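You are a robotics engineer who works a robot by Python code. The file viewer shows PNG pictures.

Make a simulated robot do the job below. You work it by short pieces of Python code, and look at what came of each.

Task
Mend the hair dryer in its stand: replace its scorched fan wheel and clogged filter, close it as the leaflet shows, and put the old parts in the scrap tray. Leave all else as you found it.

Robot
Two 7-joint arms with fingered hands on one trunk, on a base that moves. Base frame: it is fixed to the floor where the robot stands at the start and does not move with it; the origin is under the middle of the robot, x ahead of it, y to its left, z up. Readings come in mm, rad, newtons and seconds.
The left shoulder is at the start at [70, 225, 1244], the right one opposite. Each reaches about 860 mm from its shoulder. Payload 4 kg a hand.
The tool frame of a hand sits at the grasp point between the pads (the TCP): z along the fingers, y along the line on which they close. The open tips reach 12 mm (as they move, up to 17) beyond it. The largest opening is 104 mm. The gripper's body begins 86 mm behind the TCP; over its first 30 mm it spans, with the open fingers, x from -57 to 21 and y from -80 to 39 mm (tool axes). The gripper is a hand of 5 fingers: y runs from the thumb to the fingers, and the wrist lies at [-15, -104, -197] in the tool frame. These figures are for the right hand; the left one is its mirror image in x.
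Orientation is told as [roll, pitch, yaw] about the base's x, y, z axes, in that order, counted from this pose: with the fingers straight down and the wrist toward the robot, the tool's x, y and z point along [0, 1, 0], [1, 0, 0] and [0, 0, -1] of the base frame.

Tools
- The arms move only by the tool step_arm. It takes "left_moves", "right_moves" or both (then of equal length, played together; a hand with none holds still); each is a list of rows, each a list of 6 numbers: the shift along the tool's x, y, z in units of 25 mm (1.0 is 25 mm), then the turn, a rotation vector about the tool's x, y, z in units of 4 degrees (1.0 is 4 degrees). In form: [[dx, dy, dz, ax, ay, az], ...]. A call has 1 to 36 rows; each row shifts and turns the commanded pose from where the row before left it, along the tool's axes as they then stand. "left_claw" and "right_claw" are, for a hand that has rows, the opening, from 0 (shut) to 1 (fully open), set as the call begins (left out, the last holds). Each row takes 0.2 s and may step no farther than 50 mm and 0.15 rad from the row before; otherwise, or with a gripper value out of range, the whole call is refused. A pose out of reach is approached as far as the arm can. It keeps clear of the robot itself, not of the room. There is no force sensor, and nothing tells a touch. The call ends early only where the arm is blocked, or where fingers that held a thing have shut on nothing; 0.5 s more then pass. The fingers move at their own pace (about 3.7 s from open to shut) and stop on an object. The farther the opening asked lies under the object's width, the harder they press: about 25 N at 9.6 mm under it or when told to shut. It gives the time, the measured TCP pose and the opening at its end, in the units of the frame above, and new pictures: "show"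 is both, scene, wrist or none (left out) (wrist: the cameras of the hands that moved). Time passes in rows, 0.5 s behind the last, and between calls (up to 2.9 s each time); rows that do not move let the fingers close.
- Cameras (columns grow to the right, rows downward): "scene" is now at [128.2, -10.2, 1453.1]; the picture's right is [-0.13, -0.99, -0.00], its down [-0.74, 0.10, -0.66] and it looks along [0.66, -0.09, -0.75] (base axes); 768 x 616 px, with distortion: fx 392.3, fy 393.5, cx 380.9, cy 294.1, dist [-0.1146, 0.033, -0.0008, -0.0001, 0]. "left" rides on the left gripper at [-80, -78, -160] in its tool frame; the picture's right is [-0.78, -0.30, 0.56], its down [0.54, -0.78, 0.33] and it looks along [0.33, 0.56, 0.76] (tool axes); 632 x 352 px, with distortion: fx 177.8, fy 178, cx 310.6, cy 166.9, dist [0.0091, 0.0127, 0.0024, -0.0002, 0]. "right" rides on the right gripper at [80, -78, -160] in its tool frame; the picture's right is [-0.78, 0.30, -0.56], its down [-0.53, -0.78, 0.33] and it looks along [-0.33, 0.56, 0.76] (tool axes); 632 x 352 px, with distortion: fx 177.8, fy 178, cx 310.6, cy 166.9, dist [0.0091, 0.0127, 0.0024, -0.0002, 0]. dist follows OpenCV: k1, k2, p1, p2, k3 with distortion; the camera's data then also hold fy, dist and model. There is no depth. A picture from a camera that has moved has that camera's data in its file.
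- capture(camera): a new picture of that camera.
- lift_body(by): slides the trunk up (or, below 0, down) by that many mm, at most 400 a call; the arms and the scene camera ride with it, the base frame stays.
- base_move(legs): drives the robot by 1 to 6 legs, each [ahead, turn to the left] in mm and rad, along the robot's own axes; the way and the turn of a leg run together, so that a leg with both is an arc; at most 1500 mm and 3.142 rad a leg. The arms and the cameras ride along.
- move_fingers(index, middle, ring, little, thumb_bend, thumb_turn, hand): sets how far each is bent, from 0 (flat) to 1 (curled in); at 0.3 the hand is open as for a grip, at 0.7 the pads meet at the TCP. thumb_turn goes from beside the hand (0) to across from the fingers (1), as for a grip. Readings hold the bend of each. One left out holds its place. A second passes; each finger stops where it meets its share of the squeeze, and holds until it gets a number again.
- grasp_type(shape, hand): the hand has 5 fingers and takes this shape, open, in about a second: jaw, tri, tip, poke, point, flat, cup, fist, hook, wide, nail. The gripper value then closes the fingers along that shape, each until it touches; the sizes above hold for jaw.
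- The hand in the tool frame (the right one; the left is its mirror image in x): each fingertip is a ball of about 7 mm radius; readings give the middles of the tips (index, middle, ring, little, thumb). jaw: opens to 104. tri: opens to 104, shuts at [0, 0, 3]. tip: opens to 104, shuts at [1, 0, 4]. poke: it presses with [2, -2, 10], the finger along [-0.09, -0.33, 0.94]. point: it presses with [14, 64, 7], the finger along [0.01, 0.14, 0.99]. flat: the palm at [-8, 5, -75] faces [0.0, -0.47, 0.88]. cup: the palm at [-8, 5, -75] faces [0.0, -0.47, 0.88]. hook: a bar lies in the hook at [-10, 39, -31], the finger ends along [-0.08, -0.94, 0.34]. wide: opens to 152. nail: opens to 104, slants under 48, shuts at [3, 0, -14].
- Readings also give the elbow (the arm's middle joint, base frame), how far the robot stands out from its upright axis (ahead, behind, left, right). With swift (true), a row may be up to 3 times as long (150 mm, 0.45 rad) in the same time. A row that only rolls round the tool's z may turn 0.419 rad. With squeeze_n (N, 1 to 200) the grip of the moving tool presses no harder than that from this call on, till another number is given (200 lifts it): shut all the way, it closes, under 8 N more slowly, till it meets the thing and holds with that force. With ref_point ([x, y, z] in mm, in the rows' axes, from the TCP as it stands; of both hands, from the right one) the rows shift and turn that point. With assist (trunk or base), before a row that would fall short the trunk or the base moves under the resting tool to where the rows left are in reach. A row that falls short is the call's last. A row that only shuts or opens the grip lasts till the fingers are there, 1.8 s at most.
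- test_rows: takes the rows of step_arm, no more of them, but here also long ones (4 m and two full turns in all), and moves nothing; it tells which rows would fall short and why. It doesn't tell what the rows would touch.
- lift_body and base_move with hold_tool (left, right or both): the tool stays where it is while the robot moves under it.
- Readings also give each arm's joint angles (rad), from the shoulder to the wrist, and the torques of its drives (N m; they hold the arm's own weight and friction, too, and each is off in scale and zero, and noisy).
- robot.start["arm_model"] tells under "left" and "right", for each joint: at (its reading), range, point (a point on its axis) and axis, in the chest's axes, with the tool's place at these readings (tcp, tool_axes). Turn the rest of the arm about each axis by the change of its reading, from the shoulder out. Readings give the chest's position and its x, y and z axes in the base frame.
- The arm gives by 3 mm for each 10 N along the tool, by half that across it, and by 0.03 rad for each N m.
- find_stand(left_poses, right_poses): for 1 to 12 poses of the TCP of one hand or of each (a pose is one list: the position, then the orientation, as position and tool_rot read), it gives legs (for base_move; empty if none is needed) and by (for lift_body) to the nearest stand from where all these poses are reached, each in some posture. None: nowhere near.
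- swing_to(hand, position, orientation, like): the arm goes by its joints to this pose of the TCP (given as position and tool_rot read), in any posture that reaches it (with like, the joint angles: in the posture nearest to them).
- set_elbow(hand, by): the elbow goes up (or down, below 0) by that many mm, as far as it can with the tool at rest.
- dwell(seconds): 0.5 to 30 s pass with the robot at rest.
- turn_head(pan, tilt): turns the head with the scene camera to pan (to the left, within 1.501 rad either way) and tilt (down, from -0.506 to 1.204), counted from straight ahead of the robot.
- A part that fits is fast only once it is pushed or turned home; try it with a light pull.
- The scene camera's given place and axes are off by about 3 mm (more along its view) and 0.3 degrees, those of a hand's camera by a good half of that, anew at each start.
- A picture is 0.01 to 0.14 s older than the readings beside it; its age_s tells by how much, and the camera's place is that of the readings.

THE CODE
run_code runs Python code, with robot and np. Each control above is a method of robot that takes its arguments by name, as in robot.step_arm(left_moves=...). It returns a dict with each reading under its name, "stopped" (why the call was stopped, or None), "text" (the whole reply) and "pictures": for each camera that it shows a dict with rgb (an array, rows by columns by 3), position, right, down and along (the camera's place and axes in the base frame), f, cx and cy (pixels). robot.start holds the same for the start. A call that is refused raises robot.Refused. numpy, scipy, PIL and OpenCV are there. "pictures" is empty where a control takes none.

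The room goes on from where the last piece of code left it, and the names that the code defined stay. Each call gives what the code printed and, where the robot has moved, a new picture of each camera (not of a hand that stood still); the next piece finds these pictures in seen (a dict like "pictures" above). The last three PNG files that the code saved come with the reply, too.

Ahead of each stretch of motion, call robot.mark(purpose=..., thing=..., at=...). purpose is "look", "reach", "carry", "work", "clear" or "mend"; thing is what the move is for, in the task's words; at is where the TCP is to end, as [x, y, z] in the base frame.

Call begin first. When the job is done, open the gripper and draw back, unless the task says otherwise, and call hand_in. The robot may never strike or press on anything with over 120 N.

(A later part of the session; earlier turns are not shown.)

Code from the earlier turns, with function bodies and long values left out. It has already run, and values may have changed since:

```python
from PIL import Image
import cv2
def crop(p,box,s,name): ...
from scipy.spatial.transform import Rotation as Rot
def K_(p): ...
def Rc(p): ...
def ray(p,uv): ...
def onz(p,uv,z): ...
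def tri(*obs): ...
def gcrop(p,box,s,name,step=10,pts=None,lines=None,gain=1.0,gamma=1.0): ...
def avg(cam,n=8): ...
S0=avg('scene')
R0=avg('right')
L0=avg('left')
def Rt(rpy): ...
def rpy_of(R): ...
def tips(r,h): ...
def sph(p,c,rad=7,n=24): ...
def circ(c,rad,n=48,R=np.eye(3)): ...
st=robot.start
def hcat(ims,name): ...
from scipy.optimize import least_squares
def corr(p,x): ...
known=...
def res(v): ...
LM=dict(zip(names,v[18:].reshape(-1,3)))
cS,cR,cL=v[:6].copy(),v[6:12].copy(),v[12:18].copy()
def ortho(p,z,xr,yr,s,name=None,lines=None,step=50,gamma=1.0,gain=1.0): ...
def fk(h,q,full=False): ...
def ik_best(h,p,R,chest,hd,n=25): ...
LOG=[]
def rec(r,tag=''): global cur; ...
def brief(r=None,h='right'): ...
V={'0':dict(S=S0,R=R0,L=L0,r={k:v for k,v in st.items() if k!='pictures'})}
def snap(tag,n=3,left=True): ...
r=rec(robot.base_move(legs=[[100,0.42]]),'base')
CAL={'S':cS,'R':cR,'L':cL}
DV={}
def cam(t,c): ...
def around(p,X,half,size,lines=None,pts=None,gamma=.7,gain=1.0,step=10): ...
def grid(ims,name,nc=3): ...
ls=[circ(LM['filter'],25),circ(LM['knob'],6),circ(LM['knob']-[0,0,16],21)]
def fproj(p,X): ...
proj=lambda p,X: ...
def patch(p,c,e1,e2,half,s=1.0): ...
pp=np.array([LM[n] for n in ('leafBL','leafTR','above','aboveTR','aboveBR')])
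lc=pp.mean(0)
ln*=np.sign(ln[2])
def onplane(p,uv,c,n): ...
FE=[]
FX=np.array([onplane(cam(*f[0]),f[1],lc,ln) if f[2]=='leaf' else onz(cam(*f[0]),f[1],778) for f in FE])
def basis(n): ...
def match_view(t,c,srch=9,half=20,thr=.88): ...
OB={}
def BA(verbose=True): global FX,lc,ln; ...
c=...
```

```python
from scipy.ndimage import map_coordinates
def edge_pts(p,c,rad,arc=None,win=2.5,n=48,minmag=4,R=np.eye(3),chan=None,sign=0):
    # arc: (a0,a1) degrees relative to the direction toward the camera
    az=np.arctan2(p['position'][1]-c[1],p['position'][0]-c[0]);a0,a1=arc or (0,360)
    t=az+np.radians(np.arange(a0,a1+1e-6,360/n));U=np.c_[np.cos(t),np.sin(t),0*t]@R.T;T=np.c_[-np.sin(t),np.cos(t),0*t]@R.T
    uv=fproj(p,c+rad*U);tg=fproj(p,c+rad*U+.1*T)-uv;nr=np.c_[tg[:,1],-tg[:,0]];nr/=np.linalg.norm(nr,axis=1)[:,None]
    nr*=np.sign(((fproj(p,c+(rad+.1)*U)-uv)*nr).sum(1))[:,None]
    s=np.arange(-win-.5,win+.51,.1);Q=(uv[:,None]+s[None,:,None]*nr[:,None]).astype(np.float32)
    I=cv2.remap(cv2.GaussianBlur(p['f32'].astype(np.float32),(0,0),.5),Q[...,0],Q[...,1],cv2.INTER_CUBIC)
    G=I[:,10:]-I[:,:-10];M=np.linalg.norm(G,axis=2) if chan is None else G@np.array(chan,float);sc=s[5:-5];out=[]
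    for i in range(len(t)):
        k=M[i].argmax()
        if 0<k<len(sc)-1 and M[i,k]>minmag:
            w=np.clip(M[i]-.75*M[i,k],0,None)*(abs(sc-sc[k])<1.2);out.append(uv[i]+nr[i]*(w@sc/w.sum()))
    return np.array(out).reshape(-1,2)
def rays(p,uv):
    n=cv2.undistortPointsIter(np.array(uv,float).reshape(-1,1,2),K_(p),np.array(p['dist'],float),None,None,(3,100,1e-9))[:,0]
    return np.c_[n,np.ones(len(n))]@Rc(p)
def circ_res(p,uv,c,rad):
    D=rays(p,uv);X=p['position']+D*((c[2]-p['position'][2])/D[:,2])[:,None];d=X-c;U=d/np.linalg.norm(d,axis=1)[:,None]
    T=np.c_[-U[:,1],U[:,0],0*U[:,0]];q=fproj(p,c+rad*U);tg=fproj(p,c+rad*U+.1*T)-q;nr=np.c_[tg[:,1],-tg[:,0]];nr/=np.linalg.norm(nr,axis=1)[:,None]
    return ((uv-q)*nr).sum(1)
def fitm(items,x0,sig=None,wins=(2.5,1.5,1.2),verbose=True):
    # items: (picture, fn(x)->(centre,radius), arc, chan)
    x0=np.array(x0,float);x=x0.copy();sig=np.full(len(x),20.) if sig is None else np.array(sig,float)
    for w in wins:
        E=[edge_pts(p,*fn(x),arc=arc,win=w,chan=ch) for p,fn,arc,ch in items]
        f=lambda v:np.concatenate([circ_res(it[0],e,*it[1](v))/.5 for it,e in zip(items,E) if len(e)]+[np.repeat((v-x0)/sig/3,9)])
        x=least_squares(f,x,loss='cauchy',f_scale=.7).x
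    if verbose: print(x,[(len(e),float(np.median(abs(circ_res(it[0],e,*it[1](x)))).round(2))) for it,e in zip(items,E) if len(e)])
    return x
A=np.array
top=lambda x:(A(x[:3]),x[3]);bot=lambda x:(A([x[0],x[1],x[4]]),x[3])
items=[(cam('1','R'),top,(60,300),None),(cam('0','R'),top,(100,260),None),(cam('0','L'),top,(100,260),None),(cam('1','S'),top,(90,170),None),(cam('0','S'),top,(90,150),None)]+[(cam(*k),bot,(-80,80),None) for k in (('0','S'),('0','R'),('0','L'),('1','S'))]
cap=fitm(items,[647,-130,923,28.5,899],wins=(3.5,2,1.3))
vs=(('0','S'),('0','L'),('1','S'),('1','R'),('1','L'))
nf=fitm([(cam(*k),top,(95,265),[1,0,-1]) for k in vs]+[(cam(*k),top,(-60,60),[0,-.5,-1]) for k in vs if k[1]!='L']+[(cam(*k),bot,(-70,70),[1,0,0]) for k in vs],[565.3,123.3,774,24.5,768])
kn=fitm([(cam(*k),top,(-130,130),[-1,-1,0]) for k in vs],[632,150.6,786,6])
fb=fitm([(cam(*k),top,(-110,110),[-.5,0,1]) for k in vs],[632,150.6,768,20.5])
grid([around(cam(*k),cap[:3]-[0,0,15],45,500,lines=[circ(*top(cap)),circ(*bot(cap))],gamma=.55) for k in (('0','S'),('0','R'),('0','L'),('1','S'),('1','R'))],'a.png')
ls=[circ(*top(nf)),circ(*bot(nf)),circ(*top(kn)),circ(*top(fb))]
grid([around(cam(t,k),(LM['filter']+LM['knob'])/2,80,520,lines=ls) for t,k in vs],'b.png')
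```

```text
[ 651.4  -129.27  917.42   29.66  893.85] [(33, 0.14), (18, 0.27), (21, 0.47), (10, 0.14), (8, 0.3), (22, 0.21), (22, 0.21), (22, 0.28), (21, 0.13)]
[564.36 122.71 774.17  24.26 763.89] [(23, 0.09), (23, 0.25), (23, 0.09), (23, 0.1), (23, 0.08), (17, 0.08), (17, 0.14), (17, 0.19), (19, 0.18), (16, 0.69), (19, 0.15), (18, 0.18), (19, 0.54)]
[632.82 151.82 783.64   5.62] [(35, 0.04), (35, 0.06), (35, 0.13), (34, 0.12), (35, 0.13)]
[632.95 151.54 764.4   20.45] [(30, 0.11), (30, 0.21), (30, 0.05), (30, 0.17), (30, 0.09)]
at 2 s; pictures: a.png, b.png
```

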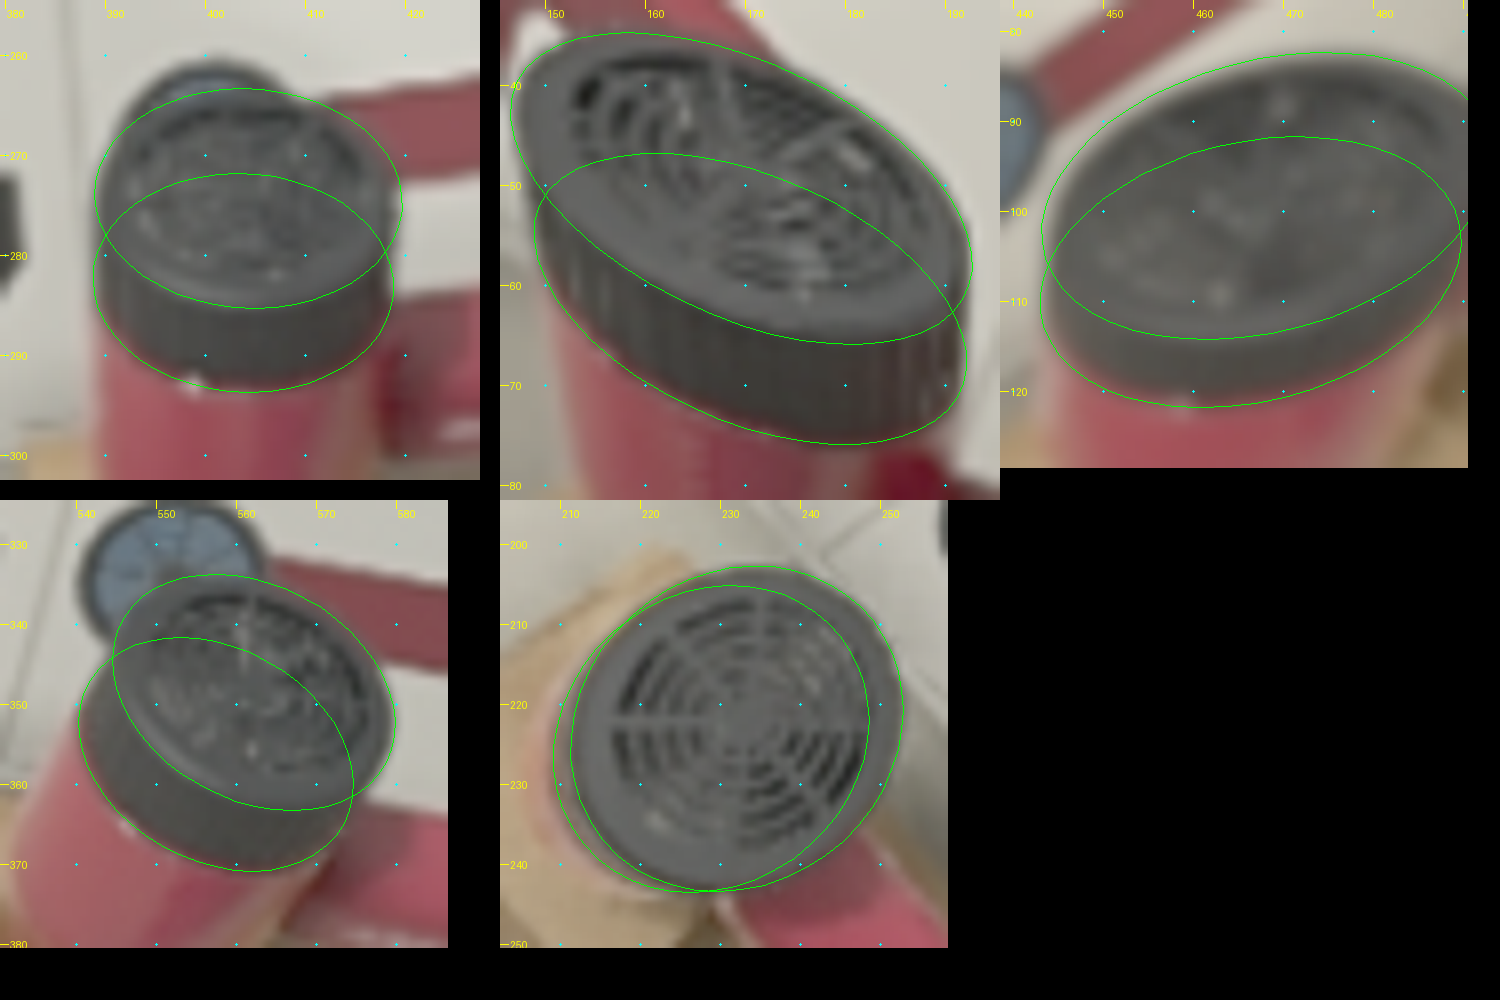

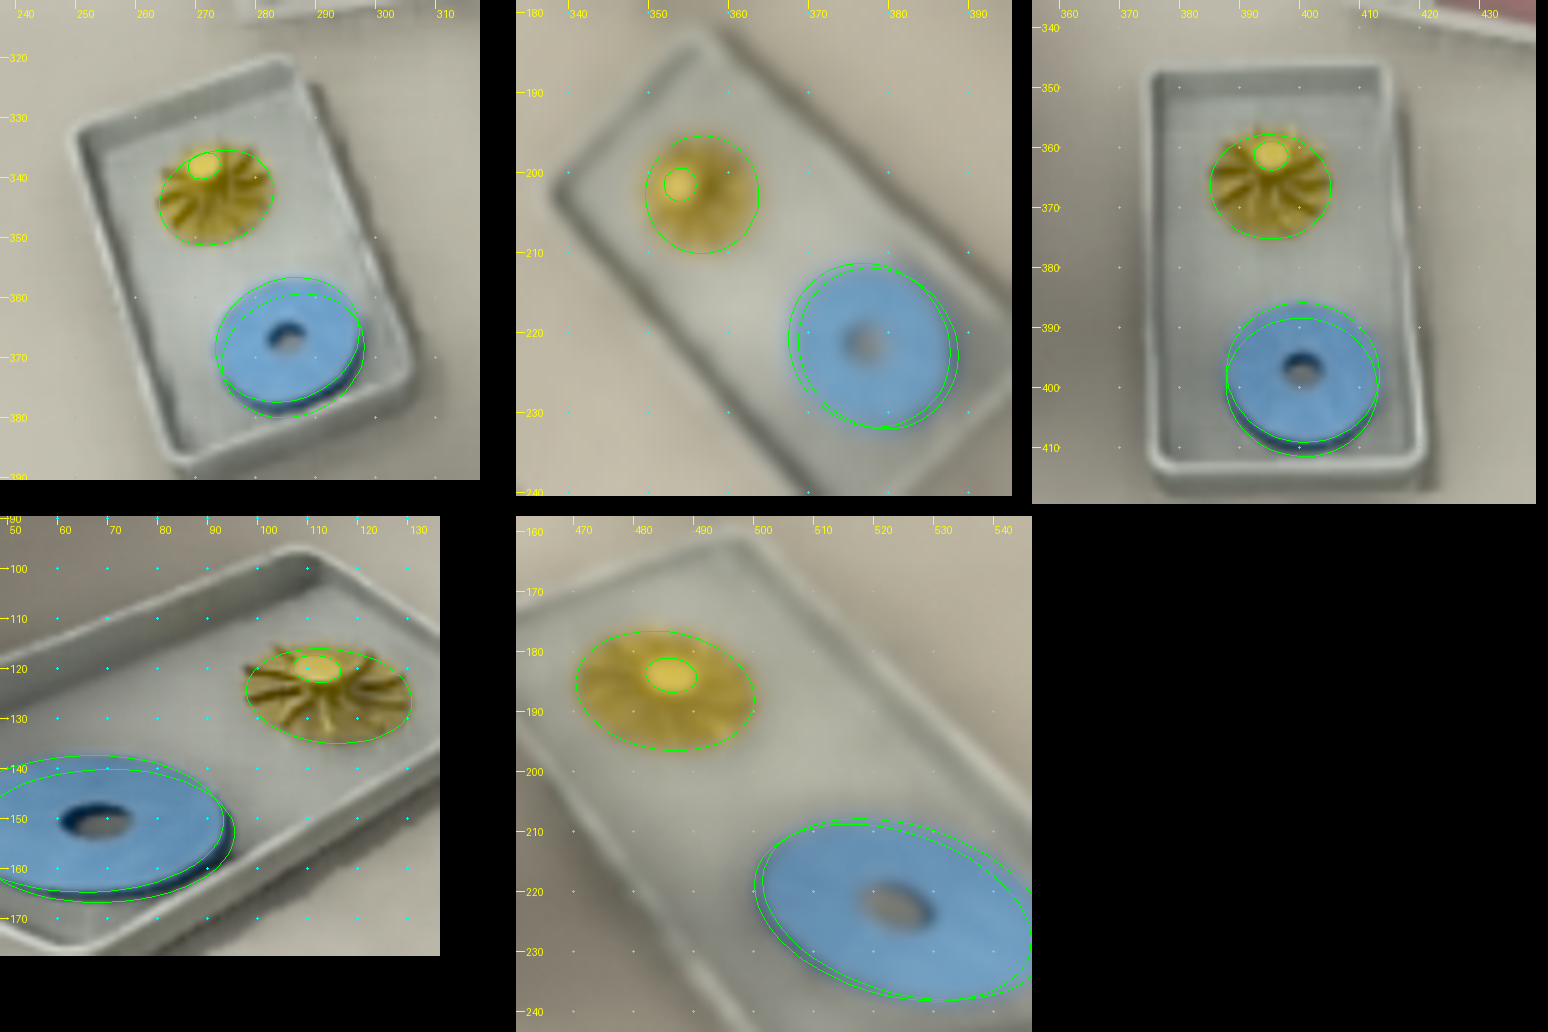

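```python
def shift(a,b,box):
    A_=cv2.cvtColor(a['f32'].astype(np.float32),cv2.COLOR_RGB2GRAY)[box[1]:box[3],box[0]:box[2]];B_=cv2.cvtColor(b['f32'].astype(np.float32),cv2.COLOR_RGB2GRAY)
    W=np.array([[1,0,box[0]],[0,1,box[1]]],np.float32);cc,W=cv2.findTransformECC(A_,B_,W,cv2.MOTION_TRANSLATION,(3,100,1e-5),None,1);return round(cc,3),W[:,2]-box[:2]
print(shift(V['0']['S'],V['1']['S'],(635,212,700,238)),shift(V['0']['S'],V['1']['S'],(180,178,232,215)))
from scipy.spatial.transform import Slerp
from scipy.interpolate import CubicSpline
CMD=[np.array([690.3,-147.9,1059.6]),Rt([0,0,0.418])]
def Ry(deg): return Rt([0,0,np.radians(deg)])
def rows_to(poses,start=None):
    p,R=start or CMD;rows=[]
    for q,Q in poses:
        rows.append([float(a) for a in np.r_[R.T@(np.array(q)-p)/25,np.degrees(Rot.from_matrix(R.T@Q).as_rotvec())/4]]);p,R=np.array(q,float),Q
    return rows
def path(way,R1=None,vmax=35,v0=10,v1=6,acc=10,blend=25,rot=(0,1),nmin=1,rmax=7.5):
    # rounded polyline with eased speed (mm a row); the turn runs over the share rot of the rows
    pts=[CMD[0]]+[np.array(w,float) for w in way];D=[pts[0]]
    for i in range(1,len(pts)-1):
        a,b,c=pts[i-1:i+2];la,lb=np.linalg.norm(b-a),np.linalg.norm(c-b);bl=blend[i-1] if hasattr(blend,'__len__') else blend
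        ra=min(bl,la*(1 if i==1 else .5));rb=min(bl,lb*(1 if i==len(pts)-2 else .5));p0=b-(b-a)/la*ra;p2=b+(c-b)/lb*rb
        D+=[(1-t)**2*p0+2*t*(1-t)*b+t*t*p2 for t in np.linspace(0,1,20)]
    D=np.array(D+[pts[-1]]);s=np.r_[0,np.cumsum(np.linalg.norm(np.diff(D,axis=0),axis=1))];Lt=max(s[-1],1e-6)
    g=np.linspace(0,Lt,800);v=np.minimum(vmax,np.minimum(np.sqrt(v0**2+2*acc*g),np.sqrt(v1**2+2*acc*(Lt-g))));T=np.r_[0,np.cumsum(np.diff(g)/v[1:])]
    R0_=CMD[1];R1=R0_ if R1 is None else R1;rv=Rot.from_matrix(R1@R0_.T).as_rotvec()
    n=int(max(nmin,np.ceil(T[-1]),np.ceil(np.degrees(np.linalg.norm(rv))*1.2/rmax/(rot[1]-rot[0]))));out=[]
    for k in range(1,n+1):
        d=np.interp(k/n*T[-1],T,g);u=np.clip((k/n-rot[0])/(rot[1]-rot[0]),0,1);u=.6*u+.4*u*u*(3-2*u)
        out.append((np.array([np.interp(d,s,D[:,j]) for j in range(3)]),Rot.from_rotvec(rv*u).as_matrix()@R0_))
    return out
def play(poses,w=None,tag='',**kw):
    if w is not None: kw['right_claw']=float(np.clip(w/104,0,1))
    r=rec(robot.step_arm(right_moves=rows_to(poses),**kw),tag)
    CMD[0],CMD[1]=np.array(poses[-1][0],float),poses[-1][1];cur['cmd']=(CMD[0].copy(),CMD[1].copy())
    brief();print(' rows',len(poses),'cmd',CMD[0],'meas-cmd',np.array(cur['right_position'])-CMD[0],np.degrees(Rot.from_matrix(Rt(cur['right_tool_rot'])@CMD[1].T).as_rotvec()))
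    if r['stopped']: print(r['text'])
    return r
def hold(n=1): return [(CMD[0].copy(),CMD[1])]*n
AX=np.array([651.4,-129.3]);YAW=80
ps=path([[*AX,945]],Ry(YAW));print(len(ps))
extra=[([*AX,905],Ry(YAW)),([*AX,960],Ry(YAW)),([560,-20,900],Ry(YAW)),([560,-20,778],Ry(YAW)),([633,152,785],Ry(YAW)),([564,123,775],Ry(55)),([520,-200,780],Ry(YAW))]
print(robot.test_rows(right_moves=rows_to(ps+extra))['text'])
```

```text
(0.984, array([ 0.53, -0.11])) (0.96, array([ 0.36, -0.38]))
9
every row is in reach
right fingertips at the last pose, as now bent (base frame): [[524.0, -143.0, 777.0], [541.0, -145.0, 776.0], [557.0, -147.0, 780.0], [572.0, -152.0, 799.0], [509.0, -259.0, 778.0]]
at 2 s; pictures: scene
```

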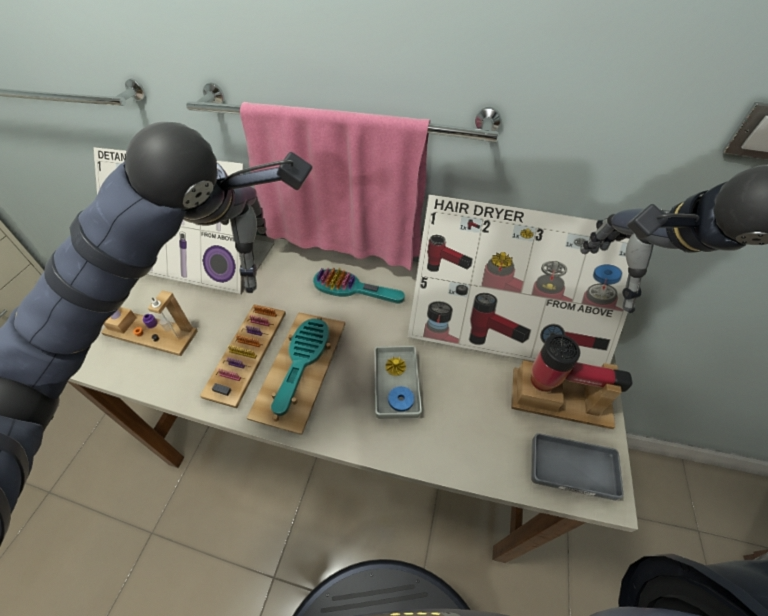

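```python
robot.mark(purpose='reach',thing='cap of the hair dryer',at=[651,-129,911])
rec(robot.grasp_type(shape='tri',hand='right'));brief()
play(path([[*AX,942]],Ry(YAW)),w=78)
snap('2',left=False)
def tool_from_cam(t):
    p=V[t]['R'];R=Rc(p);U,_,Vt=np.linalg.svd(R.T@MR);R=U@Vt;return p['position']-R@MP,R
MR=np.array([[-0.7758,0.2968,-0.5568],[-0.5356,-0.7762,0.3326],[-0.3336,0.5563,0.7611]]);MP=np.array([80,-78,-160.])
for t in '012':
    a,b=tool_from_cam(t);print(t,a,rpy_of(b)*1000,V[t]['r']['right_position'],V[t]['r']['right_tool_rot'])
def both(t,X,half,name,lines=[],size=760,gamma=.6,showtips=True):
    ims=[]
    for c in 'SR':
        p=cam(t,c);ls=list(lines)+([sph(p,x) for x in tips(V[t]['r'],'right')] if showtips else [])
        ims.append(around(p,np.array(X,float),half,size,lines=ls,gamma=gamma))
    hcat(ims,name)
both('2',[*AX,935],75,'a.png',[circ(*top(cap)),circ(*bot(cap))])
```

```text
t 3.0 stopped None pos [690.8, -149.9, 1059.5] rot [0.001, 0.0, 0.418] w 102.0 tri
 tips [[8.8, 58.3, 3.6], [-8.8, 59.0, 4.2], [-25.3, -6.6, -51.8], [-36.9, -8.4, -56.2], [0.4, -59.0, 1.9]] bend [0.31, 0.3, 0.93, 0.93, 0.3, 0.97]
 q [-0.281, 2.487, -0.304, 2.108, 1.241, -0.115, 1.197] tau [8.57, 8.79, 3.64, -3.42, -0.15, 0.17, 0.04] elbow [420.0, -306.4, 1487.6] chest [97.2, 20.0, 1243.7]
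t 5.3 stopped None pos [650.8, -130.0, 942.0] rot [0.003, 0.0, 1.398] w 78.8 tri
 tips [[8.8, 45.6, 3.6], [-9.2, 45.3, 4.3], [-25.3, -6.6, -56.3], [-35.8, -8.1, -61.9], [0.1, -48.0, 3.7]] bend [0.4, 0.4, 0.95, 0.96, 0.4, 0.98]
 q [-0.724, 2.379, -0.222, 1.855, 0.613, 0.492, 0.897] tau [10.79, 8.28, 2.91, -2.33, 0.3, 0.43, 0.09] elbow [500.3, -300.9, 1403.1] chest [96.9, 21.6, 1242.4]
 rows 9 cmd [ 651.4 -129.3  942. ] meas-cmd [-0.6 -0.7  0. ] [0.03 0.17 0.1 ]
0 [ 474.27 -397.41 1060.44] [ 0.18 -0.66  0.84] [473.6, -394.9, 1059.3] [0.0, -0.001, -0.001]
1 [ 690.75 -148.1  1060.96] [ -1.03   1.61 417.12] [689.8, -148.2, 1059.3] [0.001, 0.0, 0.418]
2 [ 650.92 -131.01  942.08] [   5.22    0.02 1397.61] [650.8, -130.0, 942.0] [0.003, 0.0, 1.398]
at 5 s; pictures: scene, right, a.png
```

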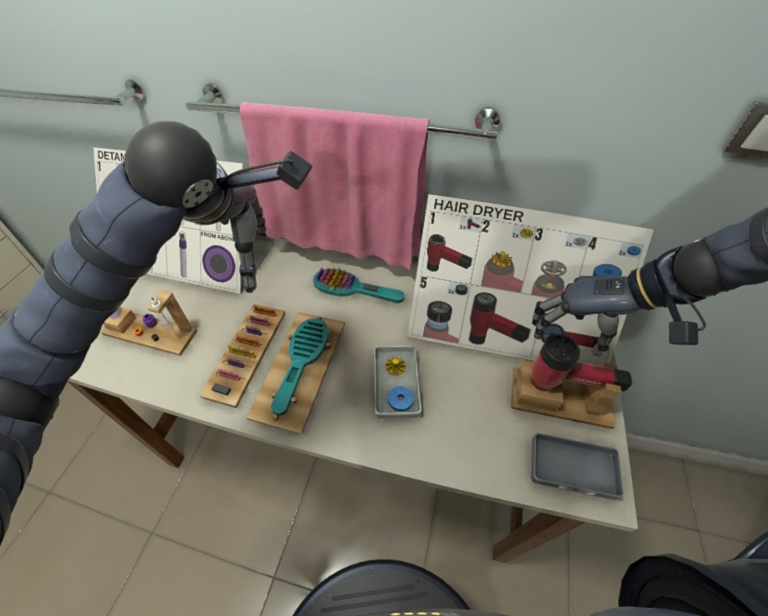

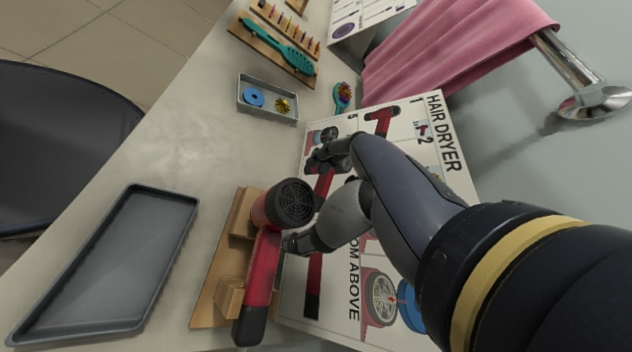

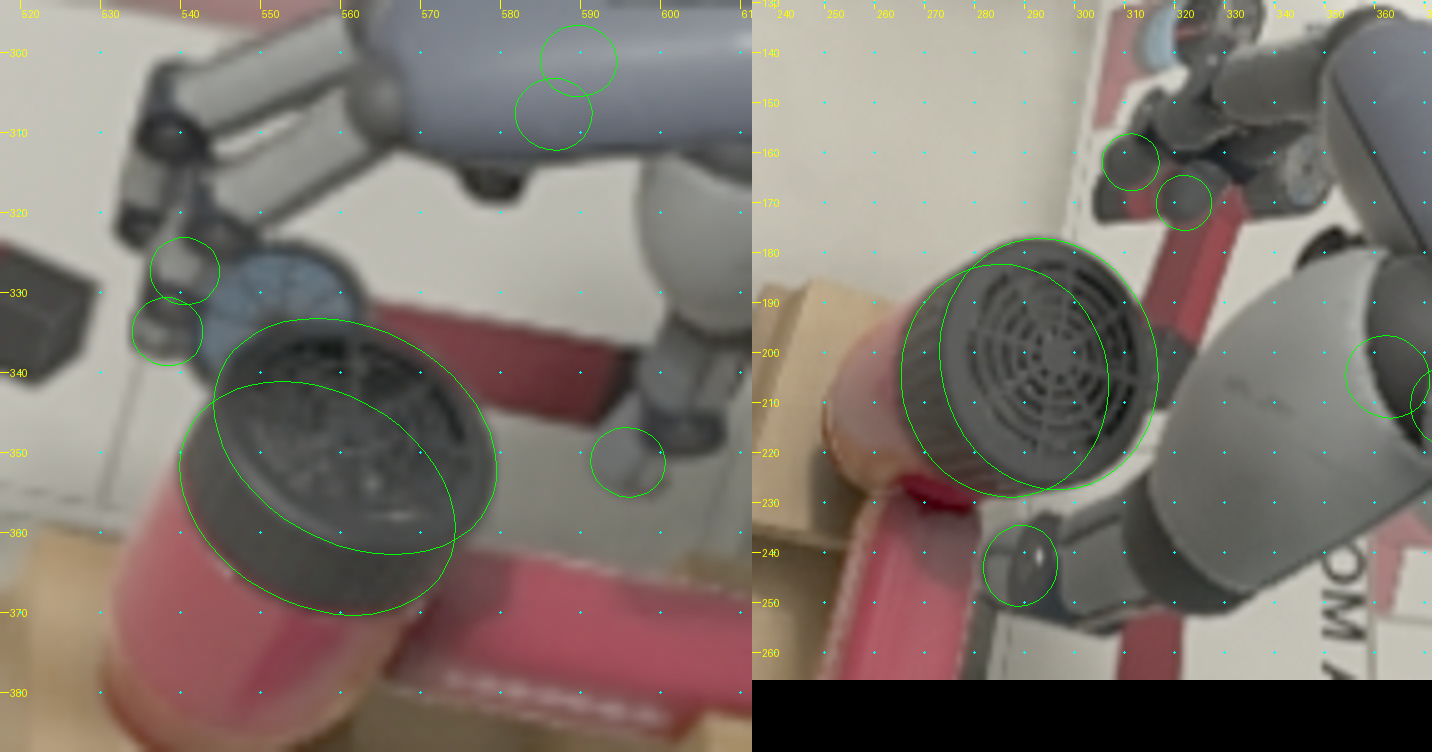

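```python
def reg(t,cs='SR'):
    # register one view against the fixed landmarks
    for c in cs:
        DV.pop((t,c),None);o=match_view(t,c);OB[(t,c)]=o
        if len(o)<2: print(t,c,'few',len(o));continue
        idx=np.array(list(o));uv=np.array(list(o.values()));sg=np.array([.25 if FE[i][2]=='leaf' else .7 for i in idx])[:,None]
        s=least_squares(lambda d:np.r_[((fproj(corr(V[t][c],CAL[c]+d),FX[idx])-uv)/sg).ravel(),d/[.6,.6,.6,.08,.08,.08]],np.zeros(6),loss='soft_l1',f_scale=2)
        DV[(t,c)]=s.x;print(t,c,len(o),s.x,round(s.cost,1))
reg('2');BA()
items=[(cam('1','R'),top,(60,300),None),(cam('2','R'),top,(100,260),None),(cam('0','R'),top,(100,260),None),(cam('0','L'),top,(100,260),None),(cam('1','S'),top,(90,170),None),(cam('0','S'),top,(90,150),None)]+[(cam(*k),bot,(-80,80),None) for k in (('0','S'),('0','R'),('0','L'),('1','S'),('2','R'))]
cap=fitm(items,cap)
assert np.linalg.norm(cap[:2]-AX)<2
AX=cap[:2].copy()
play(path([[AX[0]+.5,AX[1]+1.5,909]],vmax=15))
play(hold(1),w=0,squeeze_n=18)
snap('3',left=False)
robot.mark(purpose='work',thing='cap of the hair dryer',at=[651,-129,917])
play(path([CMD[0]+[0,0,8]],vmax=3))
snap('4',left=False)
ls=[circ(*top(cap)),circ(*bot(cap))]
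both('3',[*AX,890],85,'a.png',ls);both('4',[*AX,890],85,'b.png',ls)
```

```text
2 S 29 [ 0.04 -0.04 -0.01 -0.    0.   -0.01] 1.1
2 R 16 [ 0.92 -0.03  1.28  0.02  0.2   0.07] 10.0
('0', 'S') 28 rms 0.05 [ 0.13 -0.09 -0.1   0.03  0.02  0.03]
('0', 'R') 9 rms 0.04 [-0.32 -0.1  -0.23  0.03 -0.07 -0.  ]
('0', 'L') 26 rms 0.12 [-0.1  -0.01  0.09 -0.03 -0.03 -0.03]
('1', 'S') 31 rms 0.06 [-0.05 -0.    0.04 -0.01 -0.01 -0.01]
('1', 'R') 25 rms 0.24 [ 0.11  0.3  -0.09 -0.06  0.02 -0.02]
('1', 'L') 6 rms 0.08 [ 0.19  0.04  0.02 -0.01  0.02 -0.  ]
('2', 'S') 29 rms 0.05 [ 0.04  0.01  0.05 -0.01  0.   -0.01]
('2', 'R') 16 rms 0.08 [ 0.27  0.05  0.33 -0.    0.07  0.04]
31.937648278981527 {'S': array([ 3.46, -2.43, -0.48,  0.12,  0.17,  0.19]), 'R': array([ 0.62,  2.41, -0.05, -0.12,  0.1 ,  0.05]), 'L': array([ 0.73,  0.21,  2.02, -0.23, -0.04, -0.15])} [795.45  -4.33  58.19]
[ 651.49 -130.32  917.52   29.62  893.41] [(33, 0.16), (19, 0.28), (18, 0.16), (21, 0.5), (10, 0.18), (6, 0.3), (22, 0.22), (22, 0.2), (22, 0.29), (21, 0.16), (22, 0.21)]
t 6.4 stopped None pos [651.0, -129.7, 909.2] rot [0.003, 0.0, 1.397] w 78.8 tri
 tips [[8.8, 45.6, 3.6], [-9.2, 45.3, 4.3], [-25.3, -6.6, -56.3], [-35.8, -8.1, -61.9], [0.1, -48.0, 3.7]] bend [0.4, 0.4, 0.95, 0.96, 0.4, 0.98]
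 q [-0.84, 2.323, -0.141, 1.812, 0.613, 0.449, 0.855] tau [10.9, 7.62, 3.23, -1.88, 0.23, 0.3, 0.06] elbow [516.4, -307.0, 1376.2] chest [96.7, 21.6, 1242.5]
 rows 3 cmd [ 651.99 -128.82  909.  ] meas-cmd [-0.99 -0.88  0.2 ] [0.03 0.17 0.04]
t 8.1 stopped None pos [651.1, -129.5, 909.1] rot [0.003, -0.001, 1.394] w 51.2 tri
 tips [[8.9, 33.5, 3.3], [-9.5, 31.1, 3.6], [-25.4, -7.1, -60.1], [-36.0, -7.3, -65.5], [-0.5, -34.3, 3.1]] bend [0.5, 0.51, 0.98, 0.99, 0.5, 1.0]
 q [-0.84, 2.323, -0.141, 1.813, 0.613, 0.449, 0.855] tau [11.3, 7.56, 3.04, -1.9, 0.12, 0.38, 0.05] elbow [516.4, -307.0, 1376.2] chest [96.8, 22.0, 1242.5]
 rows 1 cmd [ 651.99 -128.82  909.  ] meas-cmd [-0.89 -0.68  0.1 ] [ 0.09  0.16 -0.13]
t 9.2 stopped None pos [651.8, -129.3, 915.8] rot [0.005, -0.003, 1.396] w 49.5 tri
 tips [[8.9, 33.5, 3.3], [-9.5, 31.1, 3.6], [-25.2, -5.1, -65.3], [-36.8, -5.6, -69.7], [-0.5, -34.3, 3.1]] bend [0.5, 0.51, 1.0, 1.0, 0.51, 1.0]
 q [-0.812, 2.332, -0.161, 1.822, 0.609, 0.457, 0.866] tau [13.32, 8.45, 4.3, -2.42, 0.31, 0.78, 0.08] elbow [513.4, -304.2, 1385.0] chest [97.2, 21.5, 1242.4]
 rows 3 cmd [ 651.99 -128.82  917.  ] meas-cmd [-0.19 -0.48 -1.2 ] [ 0.22  0.25 -0.01]
at 9 s; pictures: scene, right, a.png, b.png
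```

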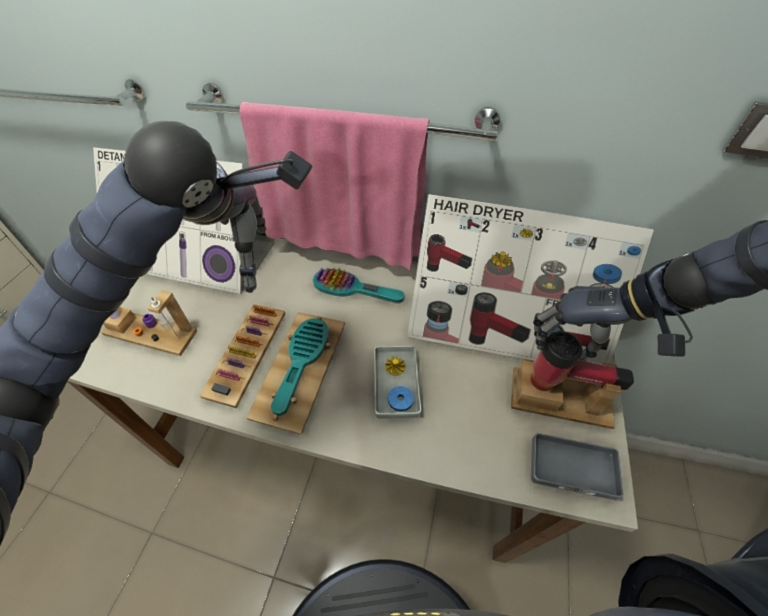

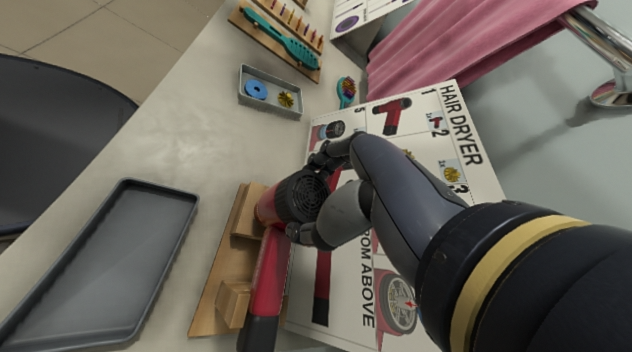

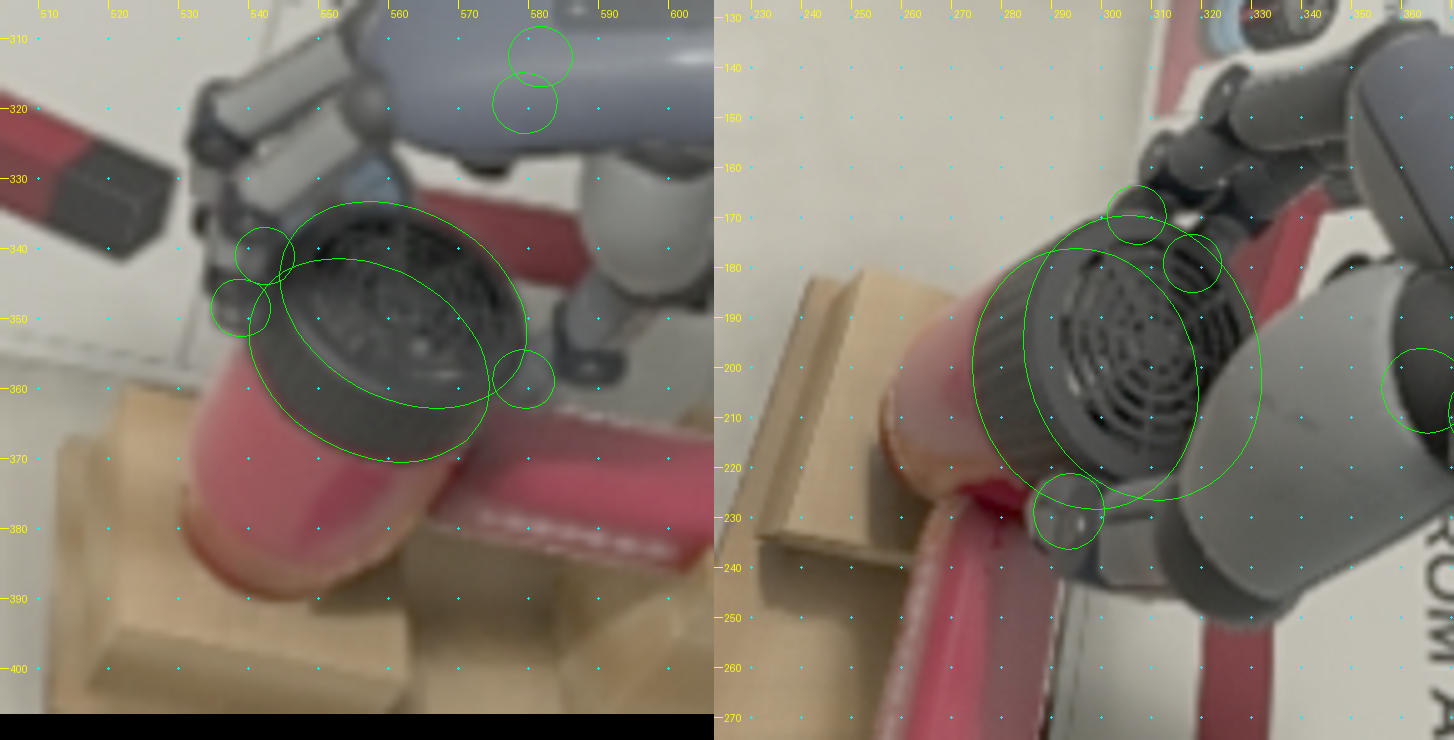

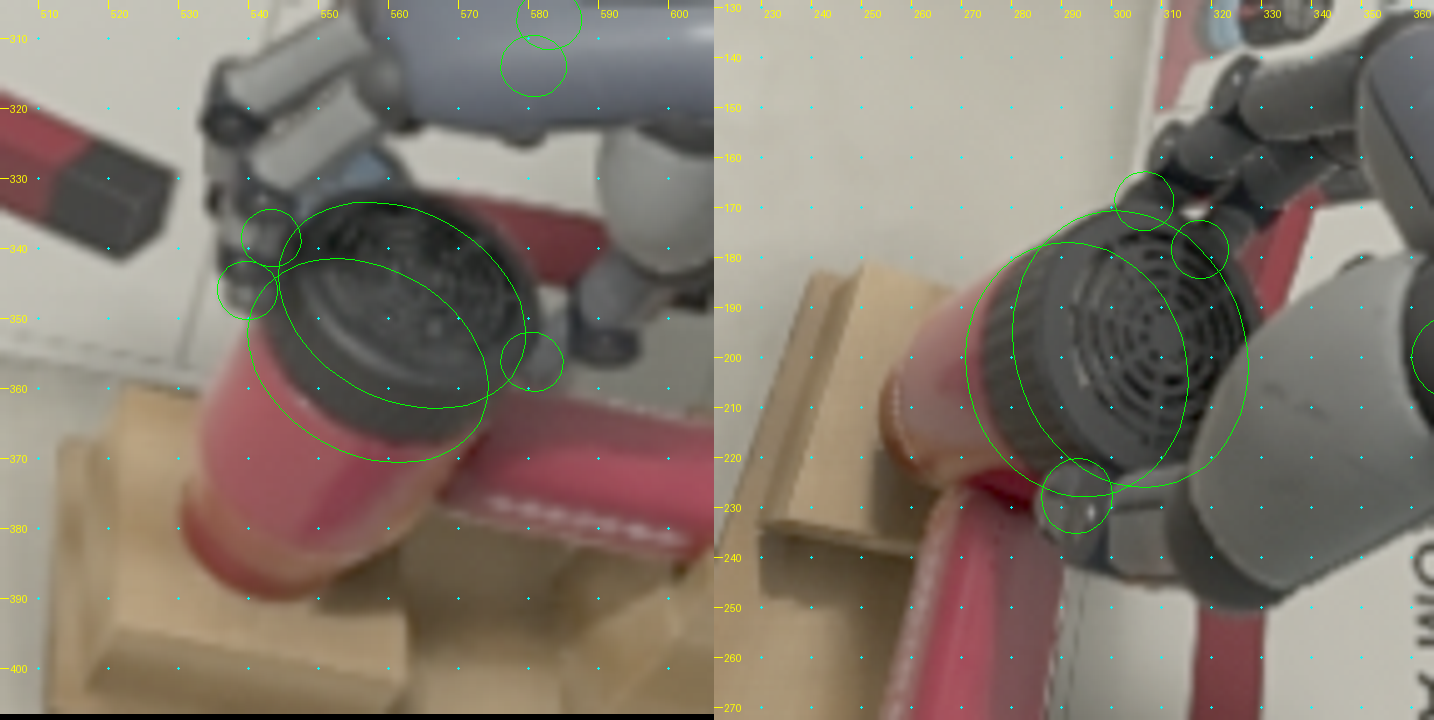

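```python
def turn(deg,n,c=None,dz=0,start=None):
    p,R=start or CMD;c=np.array([*(AX if c is None else c),0.]);out=[]
    for k in range(1,n+1):
        Q=Rot.from_euler('z',deg*k/n,degrees=True).as_matrix();out.append((c+Q@(p-c)+[0,0,dz*k/n],Q@R))
    return out
robot.mark(purpose='work',thing='cap of the hair dryer',at=[651,-129,909])
ps=path([CMD[0]+[0,0,-8]],vmax=4);ps+=turn(14,4,c=[652.2,-129.4],start=ps[-1])
play(ps)
snap('5',left=False)
both('5',[*AX,890],85,'a.png',ls)
hcat([gcrop(V[t]['S'],(505,320,645,435),5,None) for t in '35'],'b.png')
e1,e2=basis(ln);X=onplane(cam('1','S'),(441,310),lc,ln)
ims=[]
for k in (('1','S'),('1','L'),('1','R'),('0','L')):
    a=patch(cam(*k),X,e1,e2,55,4)
    if a is not None: ims.append(Image.fromarray((np.clip(a/220,0,1)**.7*255).astype(np.uint8)))
grid(ims,'c.png',2)
```

```text
t 10.9 stopped None pos [652.0, -129.8, 910.0] rot [0.002, 0.002, 1.632] w 49.5 tri
 tips [[8.4, 33.0, 4.7], [-8.4, 30.5, 4.6], [-24.9, -3.9, -66.2], [-36.8, -5.6, -69.7], [3.7, -34.7, 3.1]] bend [0.5, 0.51, 1.0, 1.0, 0.51, 0.98]
 q [-0.895, 2.368, -0.117, 1.719, 0.457, 0.616, 0.845] tau [12.36, 7.76, 3.35, -2.67, 0.16, 0.59, -0.14] elbow [527.6, -290.4, 1376.2] chest [98.8, 20.1, 1243.6]
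 rows 6 cmd [ 651.85 -128.89  909.  ] meas-cmd [ 0.15 -0.91  1.  ] [-0.12  0.11 -0.49]
at 11 s; pictures: scene, right, a.png, b.png, c.png
```

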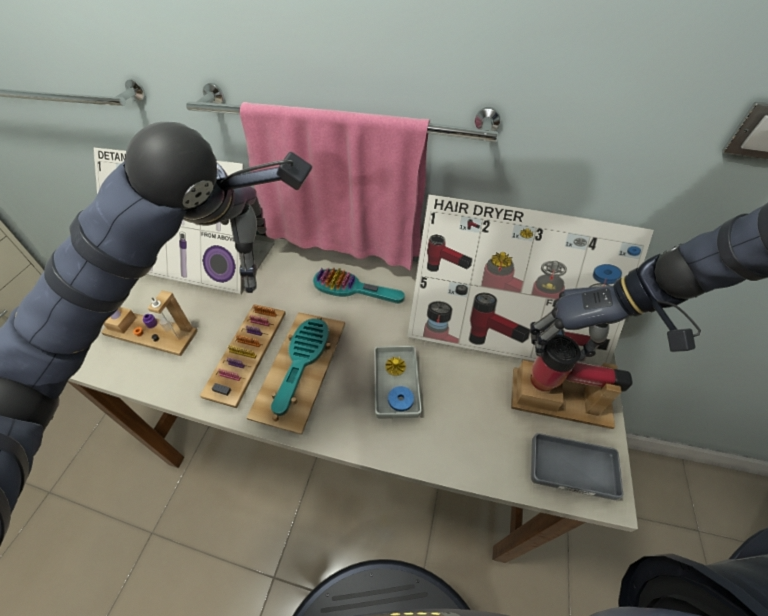

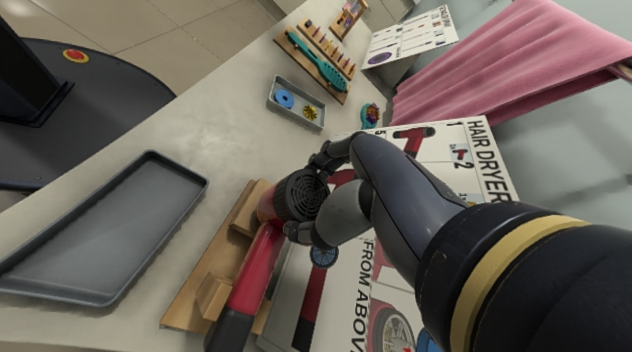

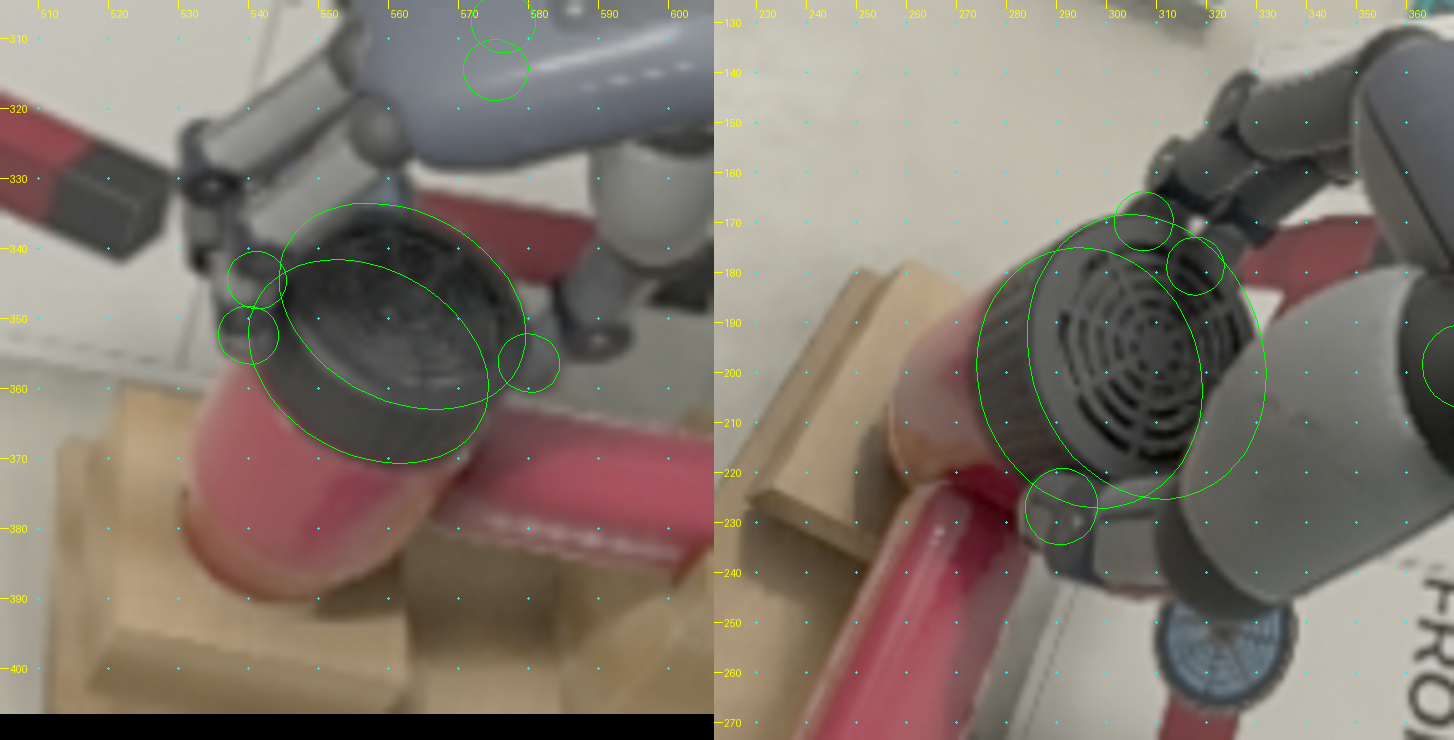

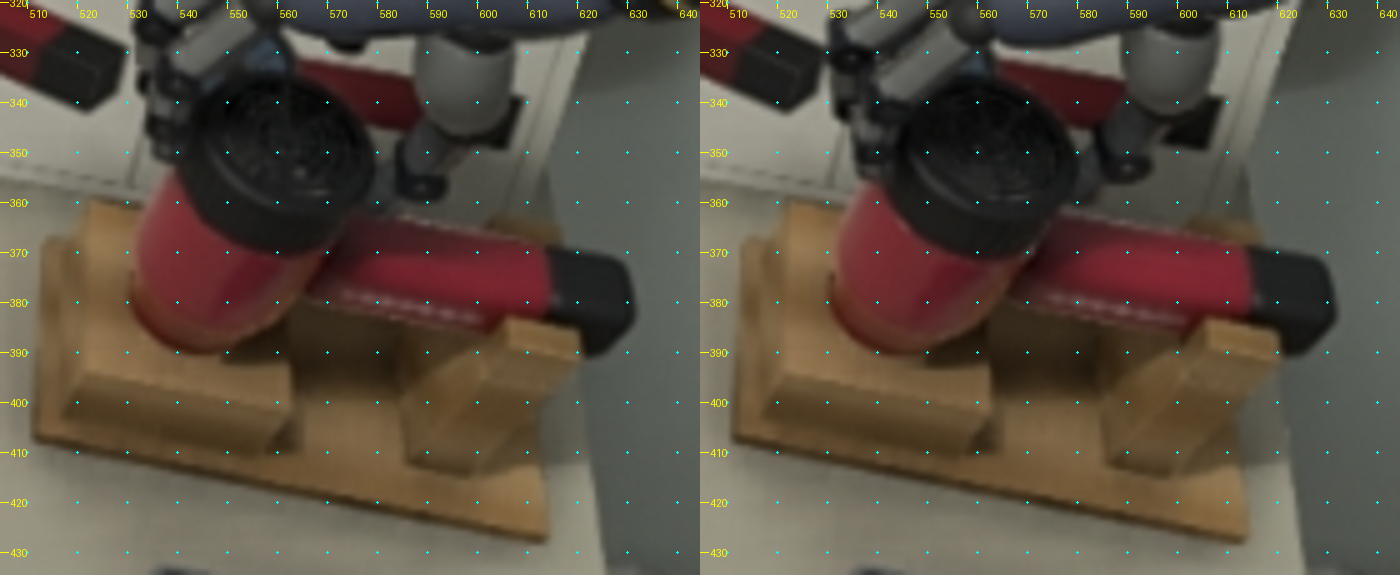

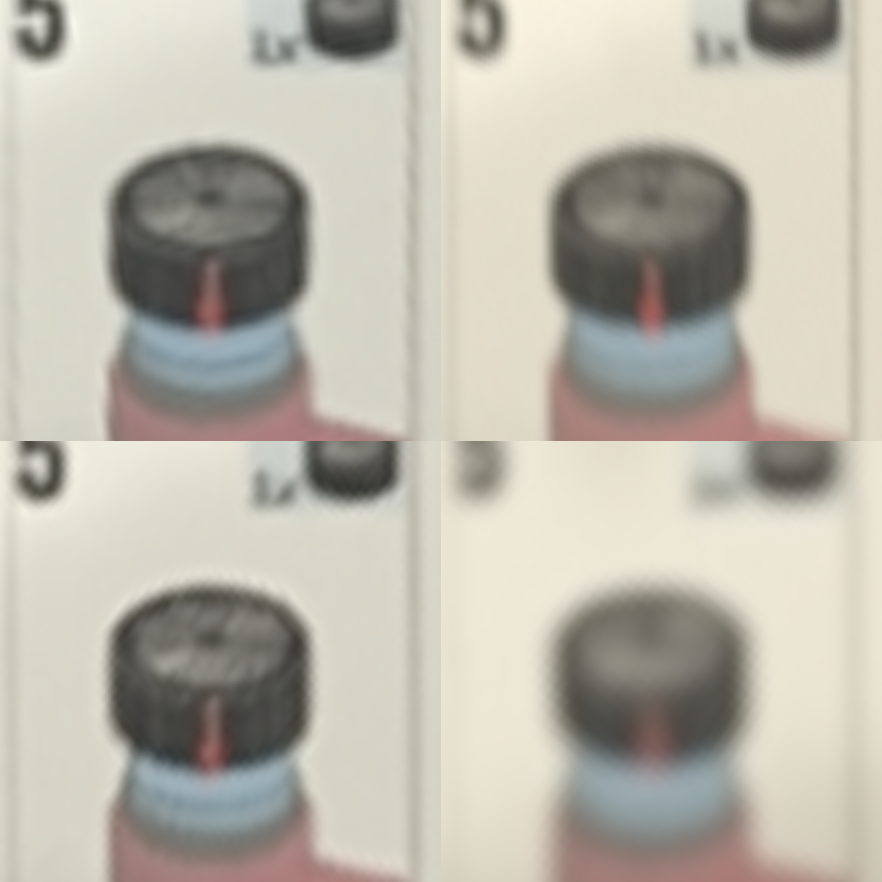

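```python
for t in '345': reg(t)
def spokes(t,z,c=None,rr=(6,20),c_='R'):
    p=cam(t,c_);c=AX if c is None else c;th=np.radians(np.arange(0,360,1.));rs=np.arange(rr[0],rr[1],.5)
    X=np.array([[c[0]+r*np.cos(a),c[1]+r*np.sin(a),z] for r in rs for a in th]);uv=fproj(p,X).astype(np.float32)
    I=cv2.remap(p['f32'].mean(2).astype(np.float32),uv[:,0].reshape(len(rs),-1),uv[:,1].reshape(len(rs),-1),cv2.INTER_CUBIC);I=np.minimum(I,np.percentile(I,80)).mean(0)
    return {n:(round(abs((I*np.exp(1j*n*th)).mean()),2),round(np.degrees(np.angle((I*np.exp(1j*n*th)).mean()))/n,1)) for n in (6,8,10,12,16)}
ims=[]
for t,z in (('1',918.5),('2',918.5),('3',918.5),('4',925),('5',918.5)):
    print(t,spokes(t,z));ims.append(ortho(cam(t,'R'),z,(AX[0]-42,AX[0]+42),(AX[1]-42,AX[1]+42),6,lines=[circ([*AX,0],29.5),circ([*AX,0],1)],step=100,gain=2.5,gamma=.8))
grid(ims,'a.png')
```

```text
3 S 30 [ 0.03 -0.04  0.04 -0.02 -0.   -0.03] 3.4
3 R 17 [ 0.41  0.53  0.72 -0.07 -0.03 -0.03] 3.6
4 S 30 [ 0.03 -0.01  0.02 -0.02 -0.   -0.02] 1.3
4 R 16 [ 0.39  0.2  -0.18 -0.01  0.02 -0.05] 1.8
5 S 29 [-0.12  0.01 -0.1  -0.01  0.   -0.01] 4.0
5 R 10 [ 0.37 -0.31  0.11  0.03  0.03 -0.02] 0.7
1 {6: (np.float64(0.73), np.float64(27.0)), 8: (np.float64(1.75), np.float64(2.3)), 10: (np.float64(0.27), np.float64(-15.2)), 12: (np.float64(0.16), np.float64(-11.7)), 16: (np.float64(0.7), np.float64(2.2))}
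2 {6: (np.float64(0.75), np.float64(-4.2)), 8: (np.float64(1.26), np.float64(3.8)), 10: (np.float64(0.6), np.float64(7.5)), 12: (np.float64(0.1), np.float64(2.6)), 16: (np.float64(0.34), np.float64(2.6))}
3 {6: (np.float64(0.83), np.float64(-15.5)), 8: (np.float64(0.8), np.float64(3.4)), 10: (np.float64(0.57), np.float64(11.5)), 12: (np.float64(0.15), np.float64(-5.2)), 16: (np.float64(0.2), np.float64(2.8))}
4 {6: (np.float64(0.51), np.float64(-12.9)), 8: (np.float64(0.37), np.float64(-2.1)), 10: (np.float64(0.38), np.float64(3.2)), 12: (np.float64(0.18), np.float64(-2.8)), 16: (np.float64(0.21), np.float64(-10.4))}
5 {6: (np.float64(0.67), np.float64(-9.3)), 8: (np.float64(0.95), np.float64(10.7)), 10: (np.float64(0.24), np.float64(-8.0)), 12: (np.float64(0.07), np.float64(-0.8)), 16: (np.float64(0.49), np.float64(10.9))}
at 11 s; pictures: a.png
```

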